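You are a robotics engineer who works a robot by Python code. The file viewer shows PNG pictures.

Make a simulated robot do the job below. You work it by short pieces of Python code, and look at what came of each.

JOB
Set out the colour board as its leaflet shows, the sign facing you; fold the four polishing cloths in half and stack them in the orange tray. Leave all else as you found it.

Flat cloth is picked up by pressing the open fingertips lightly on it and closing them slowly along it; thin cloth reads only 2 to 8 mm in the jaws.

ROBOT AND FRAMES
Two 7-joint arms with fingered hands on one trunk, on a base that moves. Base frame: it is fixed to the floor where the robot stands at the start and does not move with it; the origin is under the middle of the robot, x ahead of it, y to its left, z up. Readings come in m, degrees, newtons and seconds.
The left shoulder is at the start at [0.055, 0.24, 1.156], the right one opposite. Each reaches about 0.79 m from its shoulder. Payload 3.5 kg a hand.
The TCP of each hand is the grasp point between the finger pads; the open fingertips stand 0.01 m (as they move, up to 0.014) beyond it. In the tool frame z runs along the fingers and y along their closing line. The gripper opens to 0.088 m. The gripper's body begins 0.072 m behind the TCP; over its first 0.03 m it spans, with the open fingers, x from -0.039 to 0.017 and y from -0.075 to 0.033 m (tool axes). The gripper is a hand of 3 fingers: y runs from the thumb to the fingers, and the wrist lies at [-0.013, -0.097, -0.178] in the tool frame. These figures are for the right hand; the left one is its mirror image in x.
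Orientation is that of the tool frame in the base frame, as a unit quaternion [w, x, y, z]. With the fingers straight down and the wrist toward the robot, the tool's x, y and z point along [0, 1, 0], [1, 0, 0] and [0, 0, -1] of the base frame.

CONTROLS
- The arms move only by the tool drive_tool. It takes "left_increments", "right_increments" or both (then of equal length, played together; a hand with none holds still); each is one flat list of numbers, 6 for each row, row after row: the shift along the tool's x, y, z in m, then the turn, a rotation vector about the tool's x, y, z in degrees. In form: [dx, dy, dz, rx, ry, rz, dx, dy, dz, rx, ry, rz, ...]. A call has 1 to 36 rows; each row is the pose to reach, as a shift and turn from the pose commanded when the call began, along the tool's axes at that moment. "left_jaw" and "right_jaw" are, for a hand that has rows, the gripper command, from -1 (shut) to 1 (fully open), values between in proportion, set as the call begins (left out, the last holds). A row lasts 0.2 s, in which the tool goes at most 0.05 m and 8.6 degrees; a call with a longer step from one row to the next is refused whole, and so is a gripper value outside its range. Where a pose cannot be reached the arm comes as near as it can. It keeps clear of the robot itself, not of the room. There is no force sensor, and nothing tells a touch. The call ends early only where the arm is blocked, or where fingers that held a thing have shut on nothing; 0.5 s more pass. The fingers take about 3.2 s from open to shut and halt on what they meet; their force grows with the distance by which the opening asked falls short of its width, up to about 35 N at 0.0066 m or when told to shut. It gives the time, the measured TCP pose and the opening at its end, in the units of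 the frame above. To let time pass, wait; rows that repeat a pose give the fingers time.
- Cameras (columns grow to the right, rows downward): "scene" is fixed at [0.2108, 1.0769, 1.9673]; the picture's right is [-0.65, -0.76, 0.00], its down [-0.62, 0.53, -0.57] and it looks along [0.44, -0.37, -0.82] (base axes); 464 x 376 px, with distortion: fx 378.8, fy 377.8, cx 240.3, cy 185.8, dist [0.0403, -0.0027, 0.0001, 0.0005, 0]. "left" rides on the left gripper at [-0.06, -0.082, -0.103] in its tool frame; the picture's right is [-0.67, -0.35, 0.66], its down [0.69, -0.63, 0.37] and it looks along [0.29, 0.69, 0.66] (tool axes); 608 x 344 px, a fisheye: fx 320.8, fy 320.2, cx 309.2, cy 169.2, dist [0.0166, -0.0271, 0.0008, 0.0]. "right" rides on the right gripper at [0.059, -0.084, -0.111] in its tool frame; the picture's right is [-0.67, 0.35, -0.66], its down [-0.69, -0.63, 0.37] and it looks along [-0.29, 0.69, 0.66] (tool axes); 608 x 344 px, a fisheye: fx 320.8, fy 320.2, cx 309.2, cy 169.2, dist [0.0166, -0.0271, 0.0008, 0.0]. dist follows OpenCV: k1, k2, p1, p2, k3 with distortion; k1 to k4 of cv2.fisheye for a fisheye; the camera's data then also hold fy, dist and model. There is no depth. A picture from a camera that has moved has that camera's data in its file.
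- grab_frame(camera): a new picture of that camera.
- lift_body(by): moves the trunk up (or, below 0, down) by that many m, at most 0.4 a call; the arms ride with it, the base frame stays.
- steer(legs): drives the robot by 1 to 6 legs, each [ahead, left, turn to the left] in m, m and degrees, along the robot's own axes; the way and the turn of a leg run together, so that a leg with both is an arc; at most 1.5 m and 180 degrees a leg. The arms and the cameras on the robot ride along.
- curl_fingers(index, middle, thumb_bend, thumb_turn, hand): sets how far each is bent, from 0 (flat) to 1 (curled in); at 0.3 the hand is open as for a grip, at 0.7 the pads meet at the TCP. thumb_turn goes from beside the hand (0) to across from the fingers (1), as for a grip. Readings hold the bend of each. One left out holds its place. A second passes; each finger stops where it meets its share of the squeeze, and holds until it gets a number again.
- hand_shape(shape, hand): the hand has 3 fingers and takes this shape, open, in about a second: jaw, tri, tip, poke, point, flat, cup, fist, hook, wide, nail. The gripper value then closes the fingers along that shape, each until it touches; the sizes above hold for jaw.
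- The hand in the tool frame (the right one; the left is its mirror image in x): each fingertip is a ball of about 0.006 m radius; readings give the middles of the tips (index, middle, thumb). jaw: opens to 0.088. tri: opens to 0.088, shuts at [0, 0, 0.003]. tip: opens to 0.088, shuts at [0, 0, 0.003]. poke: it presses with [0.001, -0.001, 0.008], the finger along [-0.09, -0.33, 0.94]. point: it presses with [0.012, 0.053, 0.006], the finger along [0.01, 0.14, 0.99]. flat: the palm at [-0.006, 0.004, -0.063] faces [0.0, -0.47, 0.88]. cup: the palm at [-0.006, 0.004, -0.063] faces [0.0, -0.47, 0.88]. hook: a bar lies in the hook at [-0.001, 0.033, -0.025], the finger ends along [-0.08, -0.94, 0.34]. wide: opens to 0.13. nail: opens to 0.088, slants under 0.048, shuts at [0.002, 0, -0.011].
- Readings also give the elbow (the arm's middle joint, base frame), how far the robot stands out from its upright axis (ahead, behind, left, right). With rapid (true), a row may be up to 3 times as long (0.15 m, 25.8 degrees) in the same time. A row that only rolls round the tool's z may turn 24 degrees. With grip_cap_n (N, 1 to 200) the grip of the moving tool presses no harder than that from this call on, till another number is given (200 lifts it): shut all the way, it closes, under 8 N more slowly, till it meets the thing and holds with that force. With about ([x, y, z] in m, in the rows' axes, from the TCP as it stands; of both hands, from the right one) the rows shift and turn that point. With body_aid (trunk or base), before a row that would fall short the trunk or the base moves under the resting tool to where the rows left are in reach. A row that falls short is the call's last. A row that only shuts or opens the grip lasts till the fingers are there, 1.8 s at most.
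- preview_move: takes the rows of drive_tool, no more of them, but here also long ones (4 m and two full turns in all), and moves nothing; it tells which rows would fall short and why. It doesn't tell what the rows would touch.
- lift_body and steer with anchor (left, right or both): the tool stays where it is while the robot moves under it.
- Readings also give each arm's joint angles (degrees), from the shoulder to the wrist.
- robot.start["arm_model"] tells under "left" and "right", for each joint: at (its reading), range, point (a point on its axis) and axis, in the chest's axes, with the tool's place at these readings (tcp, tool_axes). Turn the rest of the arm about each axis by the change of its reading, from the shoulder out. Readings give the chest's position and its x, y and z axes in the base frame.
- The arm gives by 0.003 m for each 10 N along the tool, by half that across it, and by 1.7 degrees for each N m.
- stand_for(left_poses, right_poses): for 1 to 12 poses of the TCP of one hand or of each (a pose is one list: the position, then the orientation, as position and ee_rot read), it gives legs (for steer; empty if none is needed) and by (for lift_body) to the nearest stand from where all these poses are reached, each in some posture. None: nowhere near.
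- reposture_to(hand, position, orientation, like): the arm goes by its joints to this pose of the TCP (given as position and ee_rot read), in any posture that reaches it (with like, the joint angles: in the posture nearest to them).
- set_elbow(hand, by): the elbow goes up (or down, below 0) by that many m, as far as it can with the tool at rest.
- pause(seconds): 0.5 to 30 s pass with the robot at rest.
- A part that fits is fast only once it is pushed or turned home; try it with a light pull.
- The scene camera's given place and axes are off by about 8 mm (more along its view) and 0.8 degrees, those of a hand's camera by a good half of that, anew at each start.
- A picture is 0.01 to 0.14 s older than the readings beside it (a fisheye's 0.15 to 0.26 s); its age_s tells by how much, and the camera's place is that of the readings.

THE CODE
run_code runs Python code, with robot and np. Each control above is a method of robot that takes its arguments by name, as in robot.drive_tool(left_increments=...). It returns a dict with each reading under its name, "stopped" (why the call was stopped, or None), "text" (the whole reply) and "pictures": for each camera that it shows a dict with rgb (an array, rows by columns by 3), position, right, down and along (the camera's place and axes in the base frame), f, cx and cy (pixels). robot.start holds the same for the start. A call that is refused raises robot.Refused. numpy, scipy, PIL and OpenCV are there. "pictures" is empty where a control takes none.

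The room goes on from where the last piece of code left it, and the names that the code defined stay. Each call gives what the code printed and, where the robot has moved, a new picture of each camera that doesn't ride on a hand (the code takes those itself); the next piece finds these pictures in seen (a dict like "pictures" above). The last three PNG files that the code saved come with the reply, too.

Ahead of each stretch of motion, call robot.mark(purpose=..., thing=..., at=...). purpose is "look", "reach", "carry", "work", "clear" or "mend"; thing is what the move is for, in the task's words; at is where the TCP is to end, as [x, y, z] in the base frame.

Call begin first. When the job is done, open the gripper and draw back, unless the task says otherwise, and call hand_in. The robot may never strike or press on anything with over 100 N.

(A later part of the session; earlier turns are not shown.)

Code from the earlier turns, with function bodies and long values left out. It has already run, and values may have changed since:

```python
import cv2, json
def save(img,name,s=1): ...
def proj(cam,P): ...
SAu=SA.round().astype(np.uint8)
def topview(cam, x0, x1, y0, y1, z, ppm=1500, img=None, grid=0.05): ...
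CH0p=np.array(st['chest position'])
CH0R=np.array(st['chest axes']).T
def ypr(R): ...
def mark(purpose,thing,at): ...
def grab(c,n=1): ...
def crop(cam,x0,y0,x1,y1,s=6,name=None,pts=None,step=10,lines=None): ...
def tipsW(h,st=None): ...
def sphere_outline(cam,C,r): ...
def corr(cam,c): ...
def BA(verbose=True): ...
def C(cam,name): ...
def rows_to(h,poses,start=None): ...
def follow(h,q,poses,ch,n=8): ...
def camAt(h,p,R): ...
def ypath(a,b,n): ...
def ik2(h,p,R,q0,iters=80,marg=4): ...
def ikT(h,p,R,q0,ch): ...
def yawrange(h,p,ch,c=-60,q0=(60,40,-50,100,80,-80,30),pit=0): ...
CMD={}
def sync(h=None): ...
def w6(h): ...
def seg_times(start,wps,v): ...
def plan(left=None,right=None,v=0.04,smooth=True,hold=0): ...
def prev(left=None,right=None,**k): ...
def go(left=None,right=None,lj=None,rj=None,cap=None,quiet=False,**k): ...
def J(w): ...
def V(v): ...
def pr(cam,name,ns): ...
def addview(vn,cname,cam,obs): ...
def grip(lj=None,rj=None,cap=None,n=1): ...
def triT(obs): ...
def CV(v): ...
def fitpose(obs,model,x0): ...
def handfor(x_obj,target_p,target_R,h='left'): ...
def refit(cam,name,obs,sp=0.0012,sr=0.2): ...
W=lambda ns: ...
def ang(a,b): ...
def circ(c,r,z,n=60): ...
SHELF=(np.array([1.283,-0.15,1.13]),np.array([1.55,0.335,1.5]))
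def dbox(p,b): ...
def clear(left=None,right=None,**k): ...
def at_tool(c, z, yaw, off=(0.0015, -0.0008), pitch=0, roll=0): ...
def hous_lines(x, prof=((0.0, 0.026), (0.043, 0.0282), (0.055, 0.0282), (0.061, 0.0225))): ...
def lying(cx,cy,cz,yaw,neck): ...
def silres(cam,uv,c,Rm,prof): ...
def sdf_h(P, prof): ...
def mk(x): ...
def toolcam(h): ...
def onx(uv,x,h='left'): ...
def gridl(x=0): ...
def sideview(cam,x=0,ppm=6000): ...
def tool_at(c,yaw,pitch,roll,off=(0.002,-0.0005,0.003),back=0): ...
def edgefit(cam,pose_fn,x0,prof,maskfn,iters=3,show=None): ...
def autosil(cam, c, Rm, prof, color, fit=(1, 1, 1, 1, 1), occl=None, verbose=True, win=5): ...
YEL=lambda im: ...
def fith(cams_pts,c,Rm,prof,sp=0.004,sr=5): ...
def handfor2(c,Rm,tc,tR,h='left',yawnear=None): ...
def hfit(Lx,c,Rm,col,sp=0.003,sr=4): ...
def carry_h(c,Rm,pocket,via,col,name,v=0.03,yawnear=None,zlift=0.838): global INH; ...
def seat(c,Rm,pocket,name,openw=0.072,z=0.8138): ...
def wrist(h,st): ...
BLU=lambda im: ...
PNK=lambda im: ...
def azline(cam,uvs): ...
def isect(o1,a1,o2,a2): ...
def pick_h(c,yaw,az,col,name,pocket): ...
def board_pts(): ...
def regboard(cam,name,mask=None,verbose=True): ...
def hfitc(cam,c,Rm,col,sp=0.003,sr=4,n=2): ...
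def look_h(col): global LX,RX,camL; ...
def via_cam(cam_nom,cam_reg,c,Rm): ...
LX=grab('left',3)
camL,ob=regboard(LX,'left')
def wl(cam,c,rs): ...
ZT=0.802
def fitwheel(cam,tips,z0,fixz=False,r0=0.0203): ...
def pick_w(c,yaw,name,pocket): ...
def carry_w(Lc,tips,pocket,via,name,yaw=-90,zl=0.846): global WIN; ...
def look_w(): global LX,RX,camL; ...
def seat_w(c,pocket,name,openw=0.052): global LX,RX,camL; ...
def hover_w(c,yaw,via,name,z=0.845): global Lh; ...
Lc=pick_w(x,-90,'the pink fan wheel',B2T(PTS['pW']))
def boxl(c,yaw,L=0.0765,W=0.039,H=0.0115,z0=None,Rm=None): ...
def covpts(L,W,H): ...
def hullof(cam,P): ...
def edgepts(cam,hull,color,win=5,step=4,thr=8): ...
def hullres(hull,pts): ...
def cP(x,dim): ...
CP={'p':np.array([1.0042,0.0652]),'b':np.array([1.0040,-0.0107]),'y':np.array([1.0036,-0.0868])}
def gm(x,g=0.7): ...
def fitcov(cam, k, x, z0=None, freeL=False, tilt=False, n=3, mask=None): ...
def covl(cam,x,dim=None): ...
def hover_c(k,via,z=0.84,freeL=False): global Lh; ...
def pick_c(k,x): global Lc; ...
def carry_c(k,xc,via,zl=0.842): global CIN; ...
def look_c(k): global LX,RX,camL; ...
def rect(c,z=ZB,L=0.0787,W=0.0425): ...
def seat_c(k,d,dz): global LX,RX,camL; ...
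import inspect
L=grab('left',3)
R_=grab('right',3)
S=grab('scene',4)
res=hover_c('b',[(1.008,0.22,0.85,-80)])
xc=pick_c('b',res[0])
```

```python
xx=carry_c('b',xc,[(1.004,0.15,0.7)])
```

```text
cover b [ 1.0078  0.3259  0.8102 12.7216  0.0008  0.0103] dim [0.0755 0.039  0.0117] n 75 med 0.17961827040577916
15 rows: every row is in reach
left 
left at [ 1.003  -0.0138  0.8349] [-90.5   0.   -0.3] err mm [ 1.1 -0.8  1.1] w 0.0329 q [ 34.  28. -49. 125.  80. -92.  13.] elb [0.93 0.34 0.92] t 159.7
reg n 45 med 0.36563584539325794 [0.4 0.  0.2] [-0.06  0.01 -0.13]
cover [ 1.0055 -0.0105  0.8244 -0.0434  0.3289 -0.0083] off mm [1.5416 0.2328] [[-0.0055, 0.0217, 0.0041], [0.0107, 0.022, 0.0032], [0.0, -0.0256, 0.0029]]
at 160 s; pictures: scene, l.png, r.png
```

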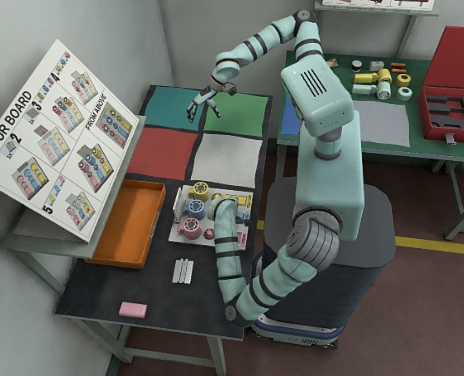

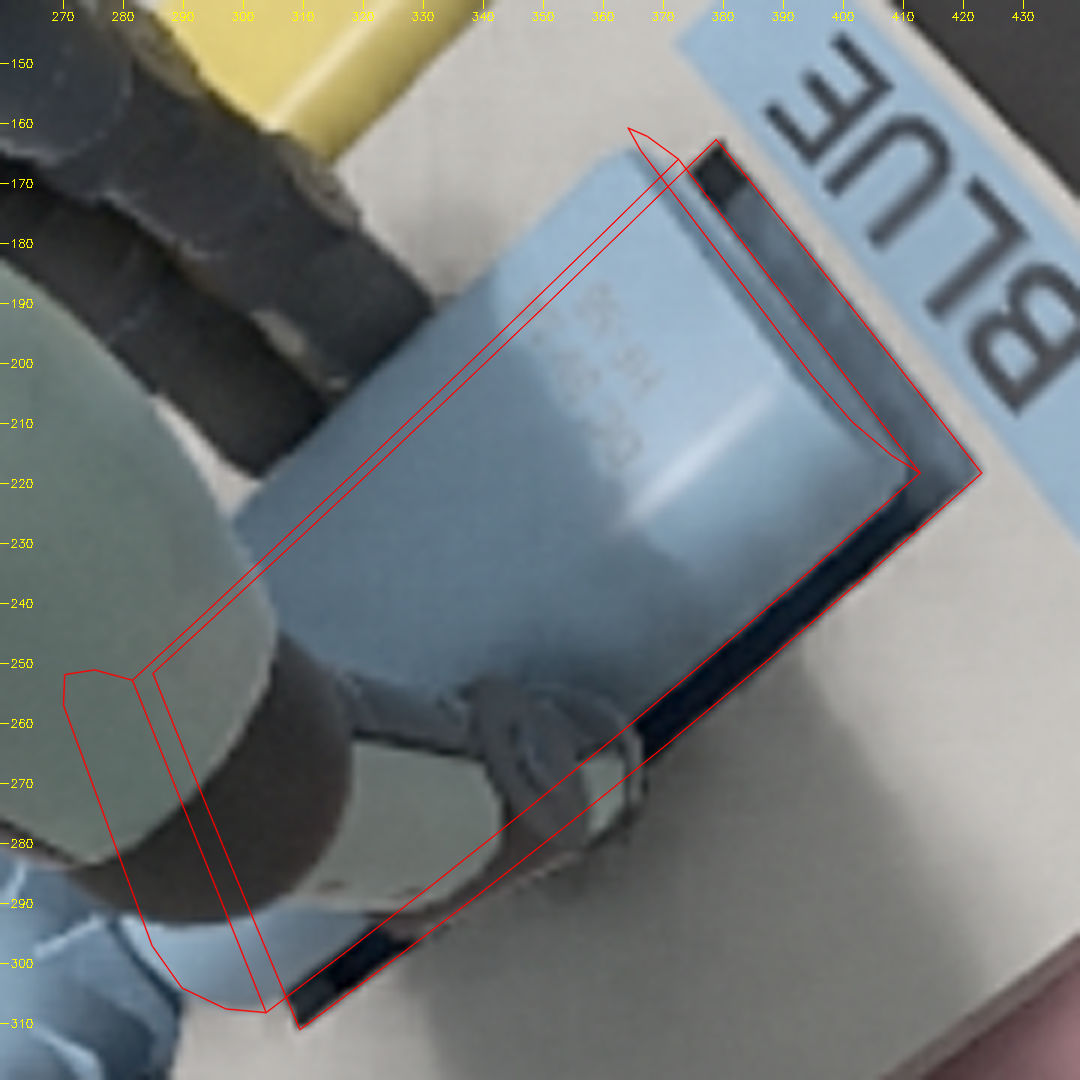

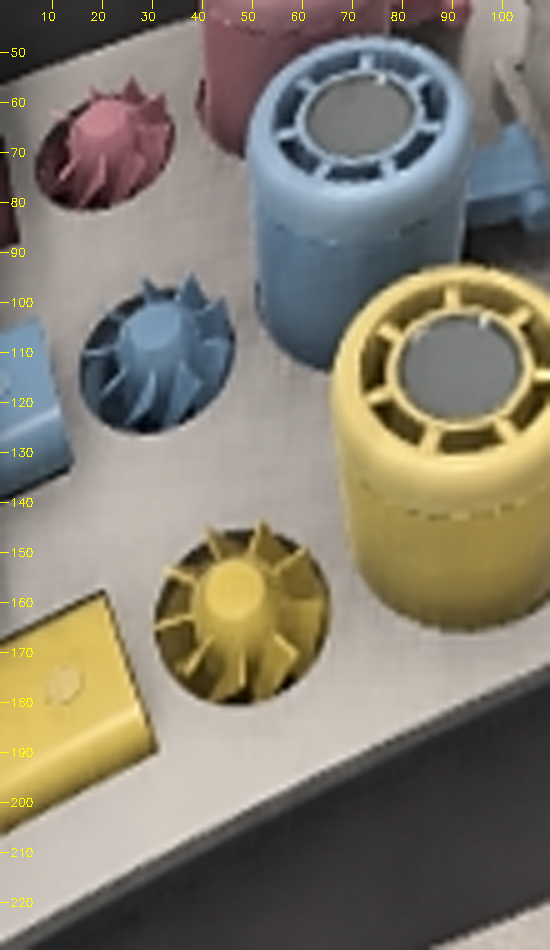

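```python
x3,_,pts=fitcov(camL,'b',xx-np.array([0,0,0.0007,0,0,0]),tilt=True,mask=lambda p:(p[:,0]>365)|((p[:,0]<365)&(p[:,1]>240)&(p[:,0]>300)))
crop(gm(LX),350,150,430,240,11,'a.png',lines=[proj(camL,rect(CP['b']))],pts=pts)
crop(gm(LX),270,275,340,320,12,'b.png',lines=[proj(camL,rect(CP['b']))])
crop(gm(Lc),270,275,340,320,12,'c.png')
```

```text
cover b [ 1.0069 -0.0111  0.8234 -1.1174  0.9322  0.6969] dim [0.0755 0.039  0.0117] n 29 med 0.13340262041583628
at 160 s; pictures: a.png, b.png, c.png
```

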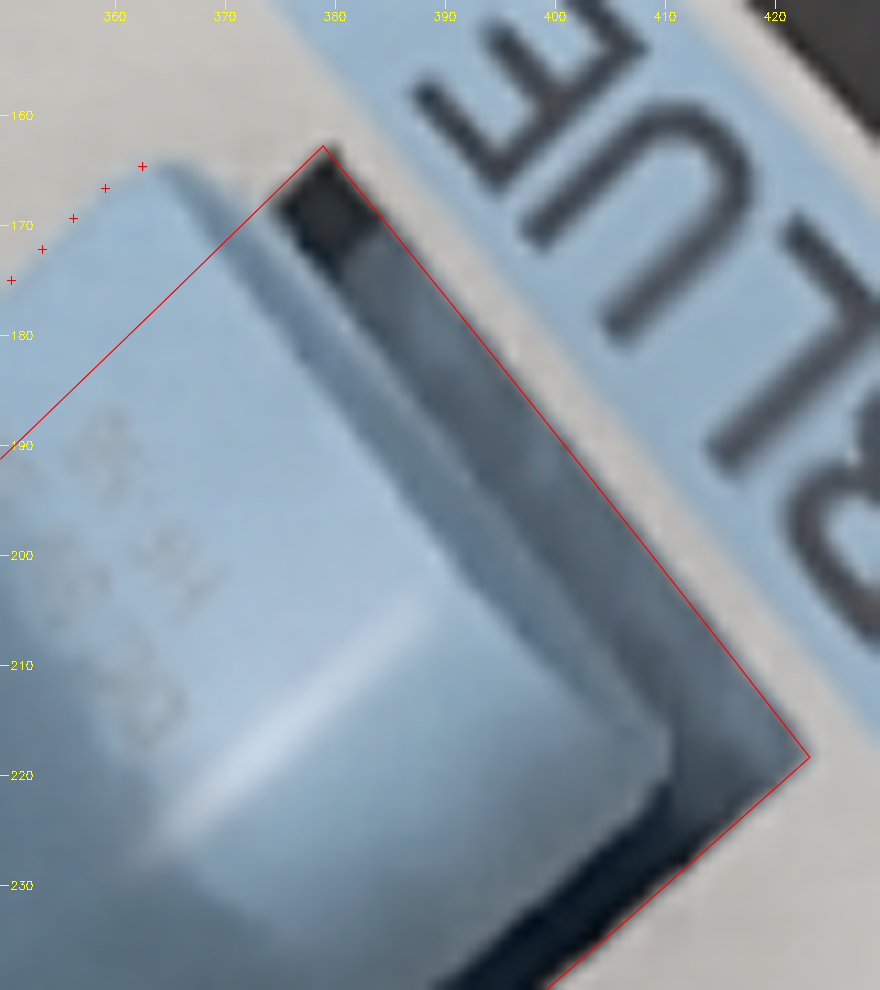

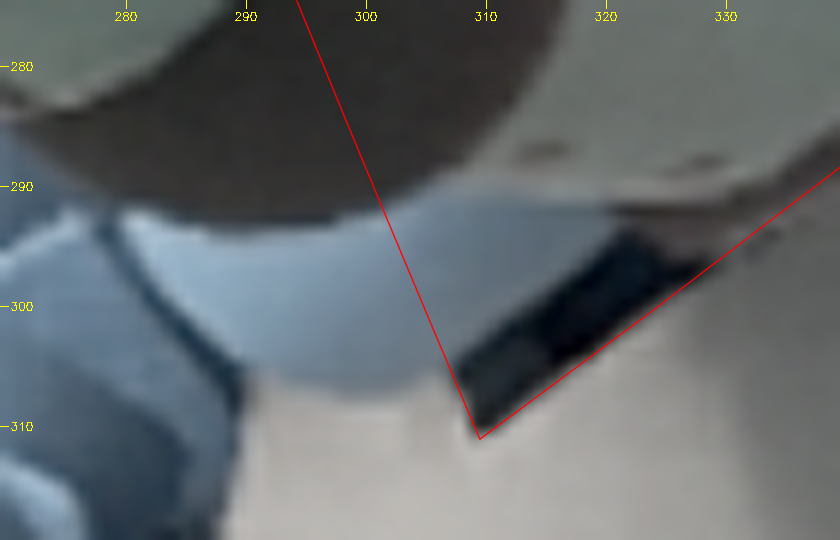

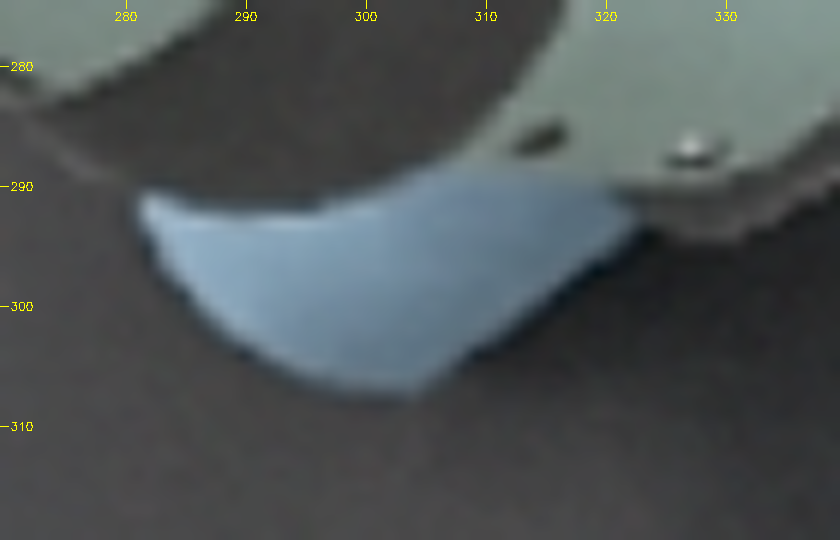

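```python
seat_c('b',(-0.0015,-0.0001),-0.0043)
```

```text
left at [ 1.0015 -0.0137  0.8304] [-90.5   0.   -0.3] err mm [ 1.1 -0.6  0.9] w 0.0329 q [ 34.  28. -50. 124.  79. -92.  12.] elb [0.92 0.34 0.92] t 160.6
left grip w 0.0536 at [ 1.0017 -0.0137  0.8303] [-90.5   0.   -0.3] tips [[-0.0046, 0.033, 0.0026], [0.0102, 0.0318, 0.0033], [0.0004, -0.0334, 0.003]] t 162.1
at 162 s; pictures: scene, l.png, r.png
```

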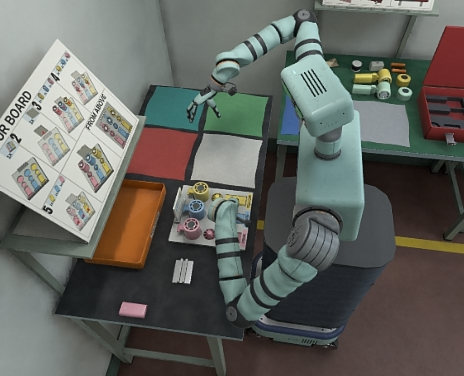

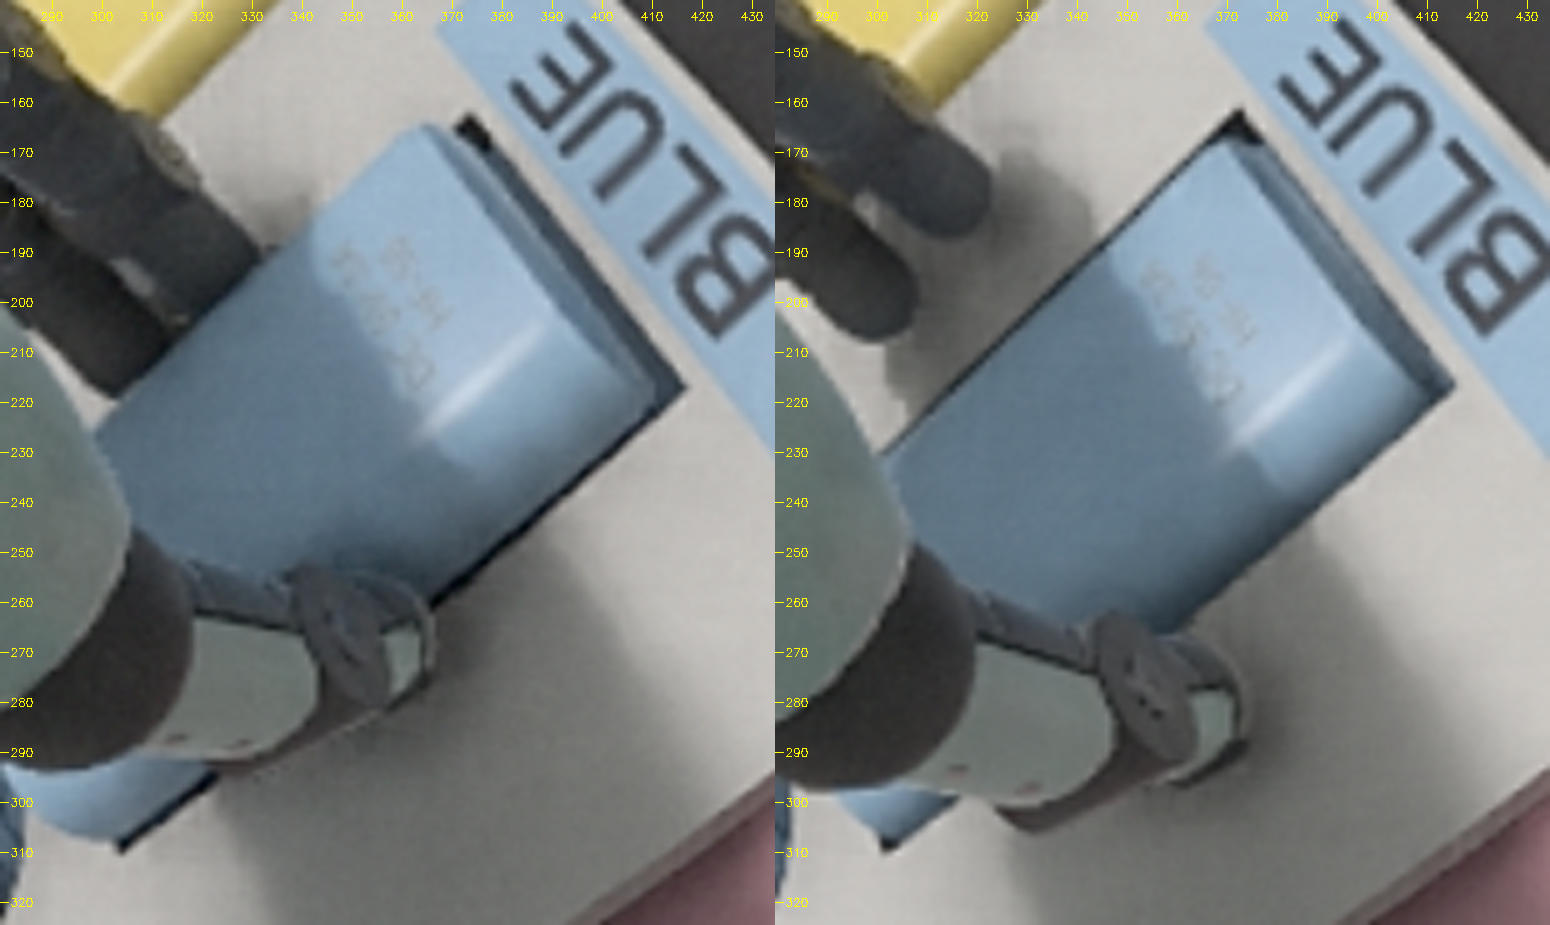

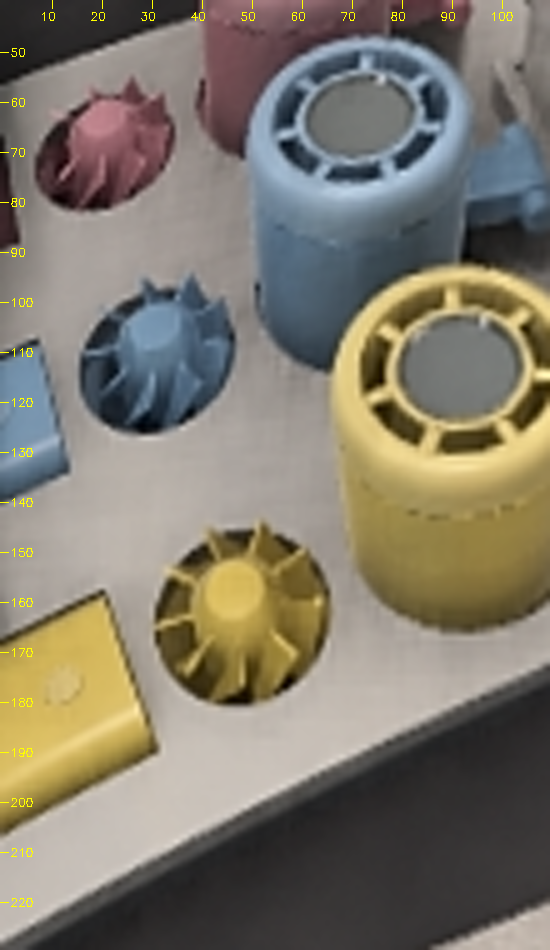

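```python
src=inspect.getsource(hover_c).replace("go(left=path,v=0.04,hold=1)","go(left=path,v=0.04,hold=1,lj=J(0.058))")
exec(src)
res=hover_c('p',[(1.008,0.11,0.85,-90),(1.10,0.25,0.85,-90)])
print(res)
```

```text
left {'wrist': 0.146, 'flange': 0.188, 'cam': 0.22, 'knuckle': 0.216}
16 rows: every row is in reach
left 
left at [1.2586 0.3436 0.8403] [-89.9   0.1  -0.1] err mm [-0.7  0.9  0.3] w 0.0595 q [  52.   48.  -26.   51.  129. -108.  -56.] elb [0.98 0.42 1.04] t 166.4
cover p [ 1.2599  0.3438  0.802  -0.1064 -0.0026  0.001 ] dim [0.0755 0.039  0.0117] n 64 med 0.11791444391239092
(array([ 1.2599,  0.3438,  0.802 , -0.1064, -0.0026,  0.001 ]), array([0.0755, 0.039 , 0.0117]))
at 166 s; pictures: scene, l.png
```

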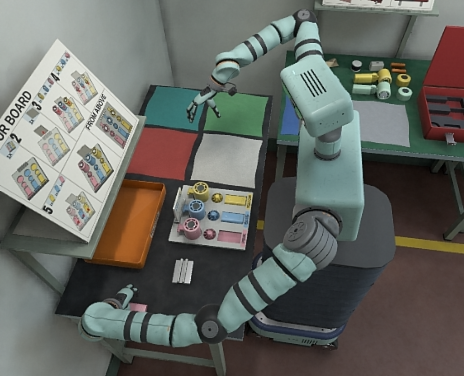

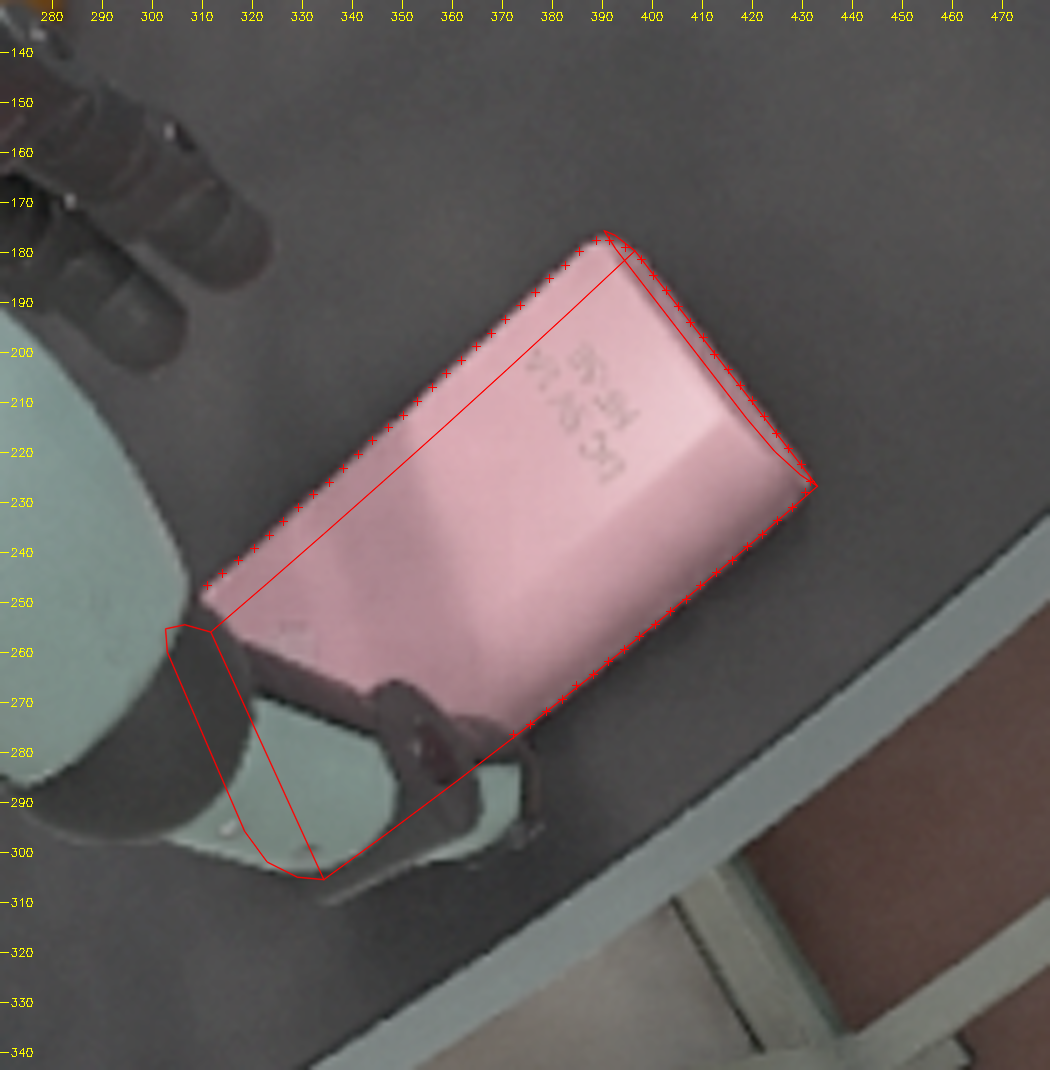

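```python
xc=pick_c('p',res[0])
```

```text
left at [1.2584 0.3416 0.8112] [-90.5   0.1   0.2] err mm [ 0.5 -0.1  0. ] w 0.0521 q [  51.   46.  -26.   46.  126. -106.  -61.] elb [0.99 0.41 1.03] t 167.5
left grip w 0.036 at [1.2583 0.3418 0.8113] [-90.4   0.1   0.2] tips [[-0.005, 0.0236, 0.0027], [0.009, 0.0232, 0.0021], [-0.0002, -0.0258, 0.0019]] t 168.8
left at [1.2585 0.3416 0.8199] [-90.4   0.1   0.2] err mm [ 0.5 -0.2 -0.3] w 0.0357 q [  51.   46.  -26.   48.  126. -107.  -59.] elb [0.98 0.41 1.03] t 169.7
[[-0.005, 0.0236, 0.0027], [0.009, 0.0232, 0.0021], [-0.0002, -0.0258, 0.0019]]
cover p [ 1.2608  0.3444  0.8109  0.1514 -0.1931 -0.5187] dim [0.0755 0.039  0.0117] n 70 med 0.11705124537063938
at 170 s; pictures: scene, l.png, a.png
```

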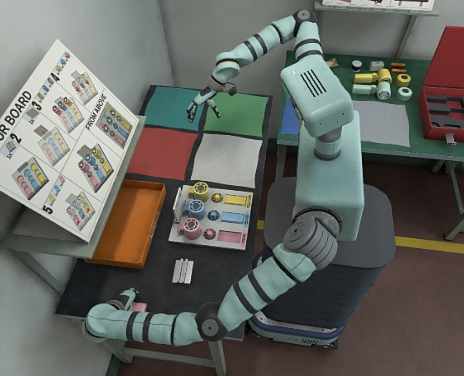

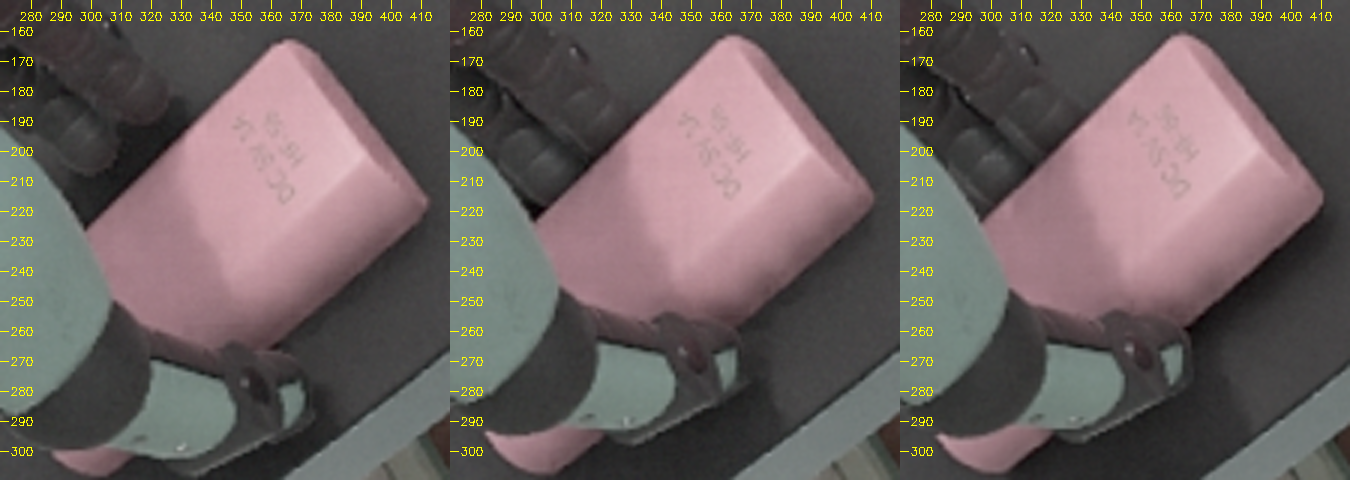

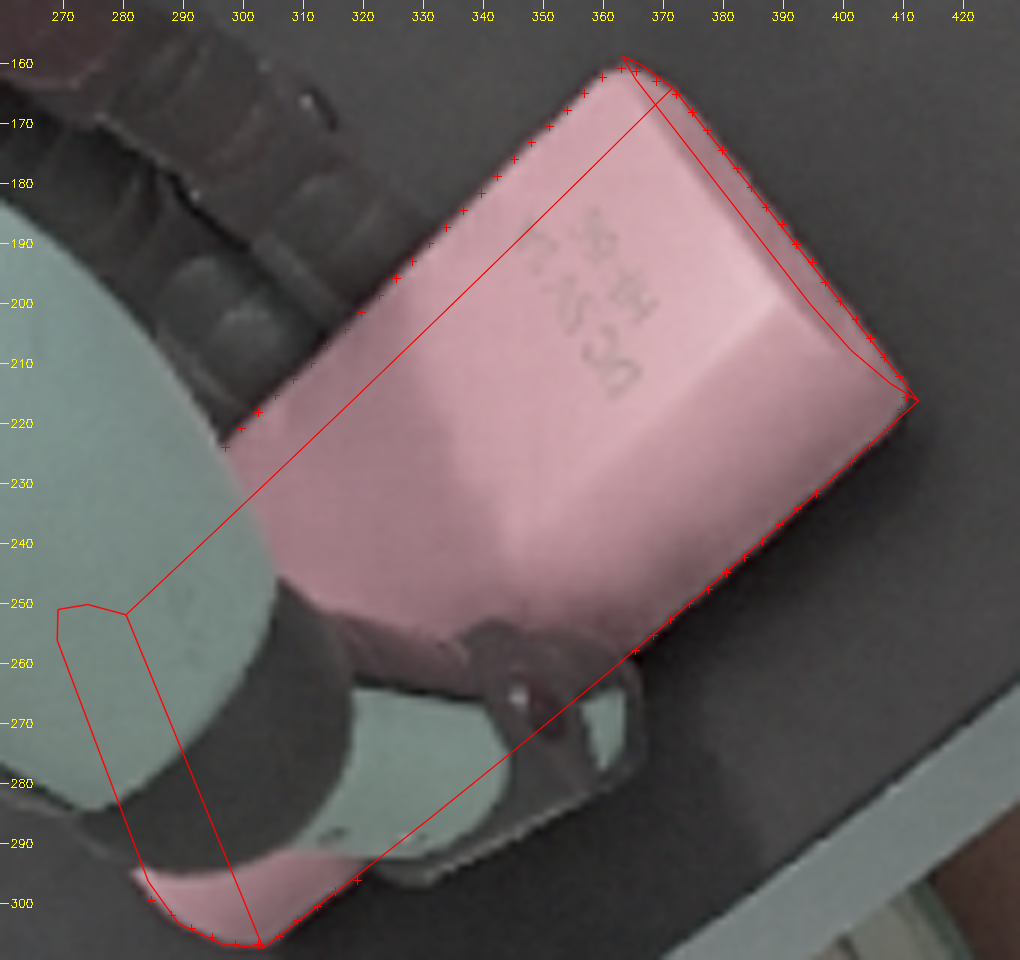

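```python
xx=carry_c('p',xc,[(1.10,0.24,0.5),(1.01,0.14,1)])
```

```text
cover p [ 1.2608  0.3444  0.8109  0.0593 -0.0021 -0.0064] dim [0.0755 0.039  0.0117] n 70 med 0.1449767589779758
17 rows: every row is in reach
left 
left at [1.0012 0.0625 0.8321] [-90.4  -0.    0.3] err mm [-0.2  0.  -1. ] w 0.0341 q [ 26.  41. -42. 131.  86. -89.   3.] elb [0.89 0.41 0.94] t 174.1
reg n 46 med 0.4907316470550598 [ 0.3 -0.3 -0.4] [-0.08  0.07 -0.05]
cover [1.003  0.0659 0.8231 0.1177 0.0056 0.1905] off mm [-1.227   0.6705] [[-0.005, 0.0236, 0.0027], [0.0092, 0.0228, 0.0039], [-0.0003, -0.0251, 0.0036]]
at 174 s; pictures: scene, l.png, r.png
```

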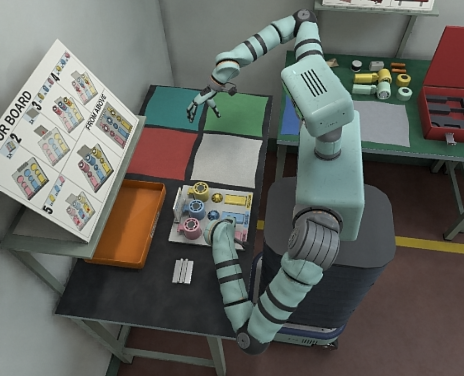

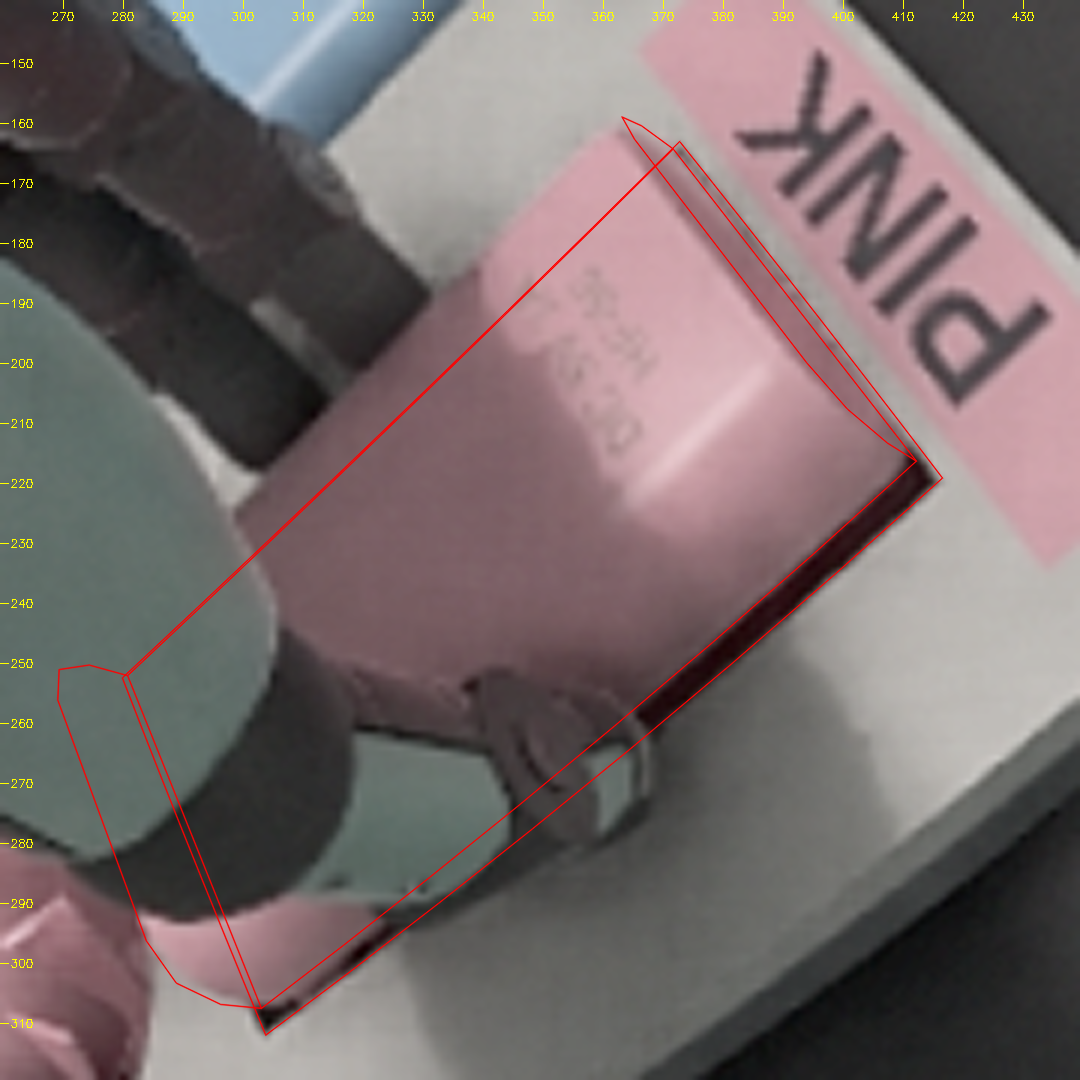

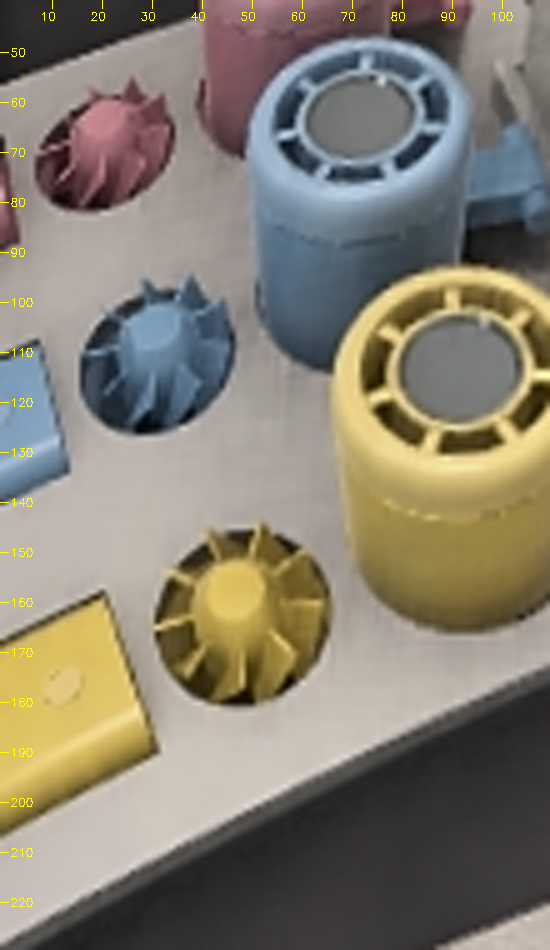

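```python
seat_c('p',(0.0012,-0.0005),-0.0022)
```

```text
left at [1.0026 0.0625 0.8303] [-90.4  -0.    0.3] err mm [ 0.   0.5 -0.6] w 0.0341 q [ 26.  40. -42. 130.  86. -89.   3.] elb [0.88 0.41 0.94] t 174.8
left grip w 0.0549 at [1.0025 0.0627 0.8301] [-90.4  -0.    0.3] tips [[-0.0048, 0.0325, 0.0025], [0.0094, 0.0329, 0.0026], [0.0, -0.0333, 0.0034]] t 176.2
at 176 s; pictures: scene, l.png, r.png
```

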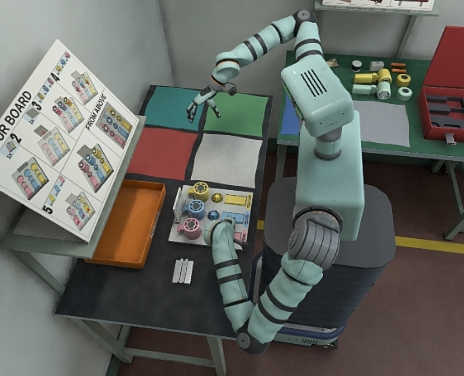

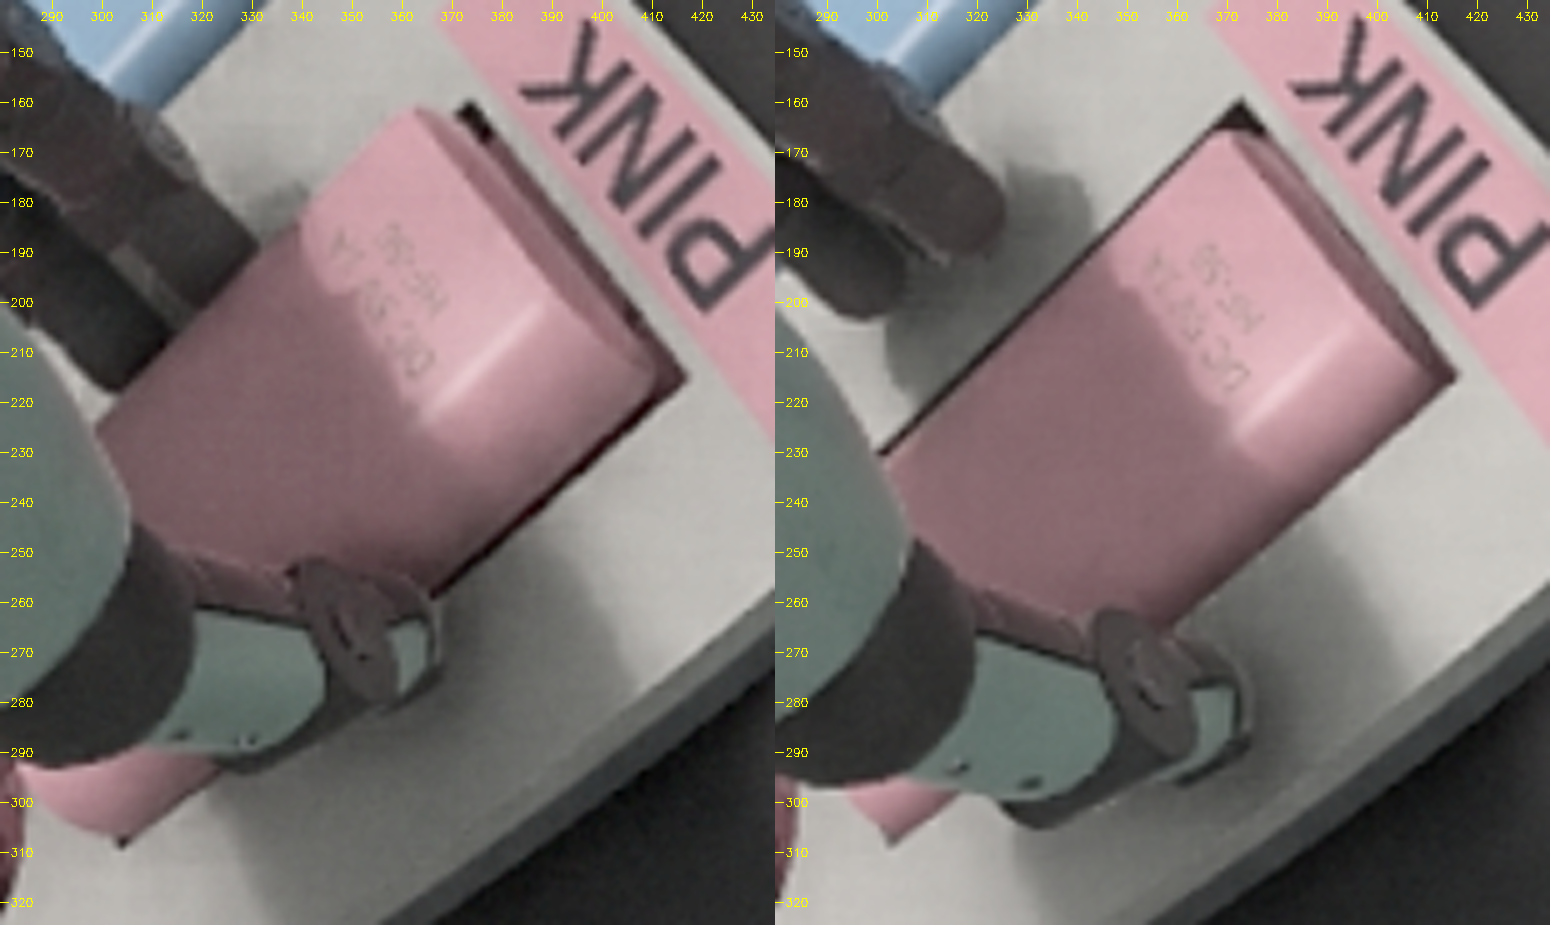

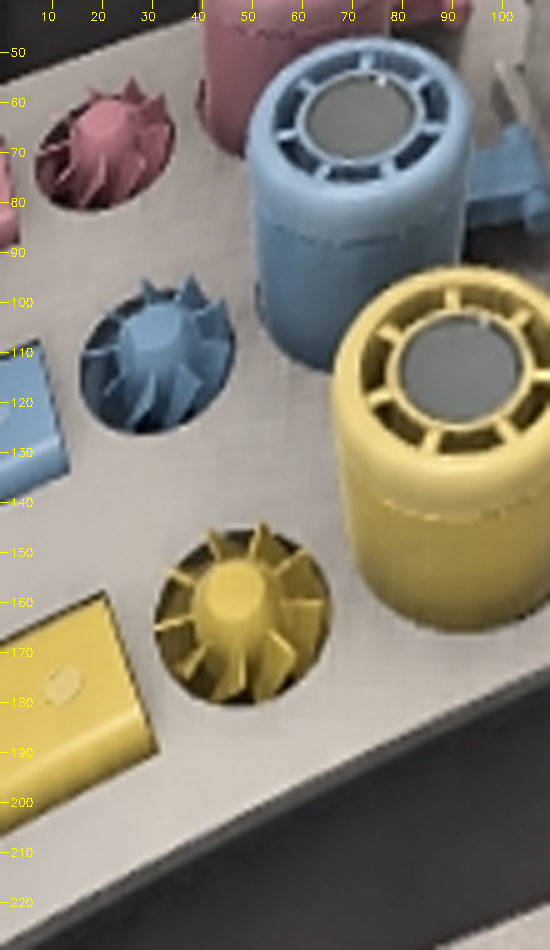

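```python
tv=topview(CV('S'),0.85,1.55,-0.75,0.3,ZT,1000,img=SAu)
save(tv,'t.png')
```

```text
at 176 s; pictures: t.png
```

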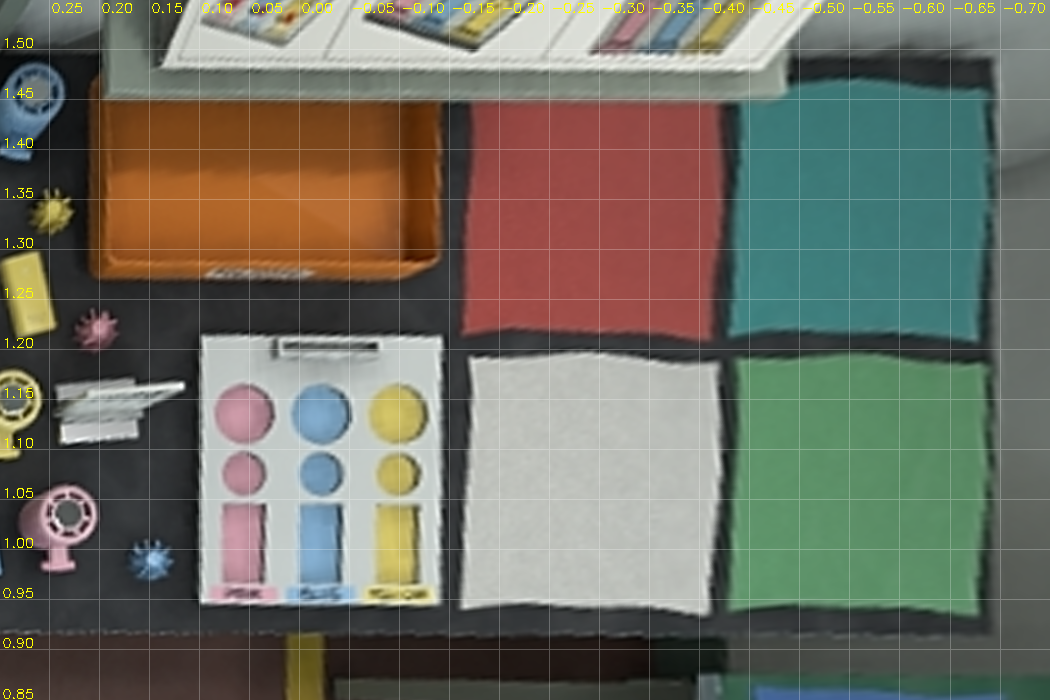

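```python
R_=grab('right',6); save(cv2.resize(R_['rgb'],None,fx=2,fy=2,interpolation=cv2.INTER_CUBIC),'r.png')
tv=topview(C(R_,'right'),0.9,1.55,-0.75,0.3,ZT+0.002,1200); save(tv,'t.png')
print(CH0p,CH0R,SHELF); print(robot.start['arm_model'])
```

```text
[0.0117 0.0015 1.1595] [[ 0.9916  0.      0.1297]
 [-0.0002  1.      0.0012]
 [-0.1297 -0.0013  0.9915]] (array([ 1.283, -0.15 ,  1.13 ]), array([1.55 , 0.335, 1.5  ]))
{'left': {'at': [19.64, 77.14, -9.0, 127.12, 80.7, -86.81, 71.49], 'range': [[-66.0, 170.0], [-23.0, 147.0], [-147.0, 147.0], [2.0, 144.0], [-164.0, 164.0], [-164.0, 164.0], [-172.0, 172.0]], 'point': [[0.0365, 0.1716, 0.0011], [0.0432, 0.2386, 0.0023], [0.0584, 0.3259, -0.0151], [0.1222, 0.5258, -0.0508], [0.2049, 0.4824, -0.0288], [0.3362, 0.3481, 0.0209], [0.3749, 0.3481, -0.0182]], 'axis': [[0.001, -0.955, -0.2967], [0.9409, -0.0996, 0.3236], [-0.1687, -0.9666, 0.1931], [0.1427, -0.2178, -0.9655], [-0.6758, 0.6913, -0.2558], [-0.936, -0.2735, -0.2216], [-0.7025, -0.0011, 0.7116]], 'slides': [False, False, False, False, False, False, False], 'tcp': [0.4559, 0.3357, -0.1425], 'tool_axes': [[0.0009, 1.0, 0.0025], [0.9911, -0.0012, 0.1328], [0.1328, 0.0024, -0.9911]]}, 'right': {'at': [116.77, 43.38, -99.58, 105.6, -131.95, 77.67, -107.01], 'range': [[-66.0, 170.0], [-23.0, 147.0], [-147.0, 147.0], [2.0, 144.0], [-164.0, 164.0], [-164.0, 164.0], [-172.0, 172.0]], 'point': [[0.0366, -0.1745, 0.0007], [0.0543, -0.2333, 0.0282], [0.1265, -0.2607, 0.0751], [0.3085, -0.2997, 0.1782], [0.3556, -0.2182, 0.1594], [0.4006, -0.0414, 0.0923], [0.4392, -0.0414, 0.053]], 'axis': [[-0.0007, -0.9557, 0.2943], [0.453, -0.2627, -0.852], [0.7997, -0.3027, 0.5185], [-0.381, 0.4115, 0.8279], [0.2319, 0.9094, -0.3453], [-0.2399, 0.2556, -0.9366], [0.701, 0.0016, -0.7132]],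 'slides': [False, False, False, False, False, False, False], 'tcp': [0.5199, -0.0284, -0.0714], 'tool_axes': [[0.0002, 1.0, 0.0024], [0.9914, -0.0005, 0.1306], [0.1306, 0.0024, -0.9914]]}}
at 176 s; pictures: r.png, t.png
```

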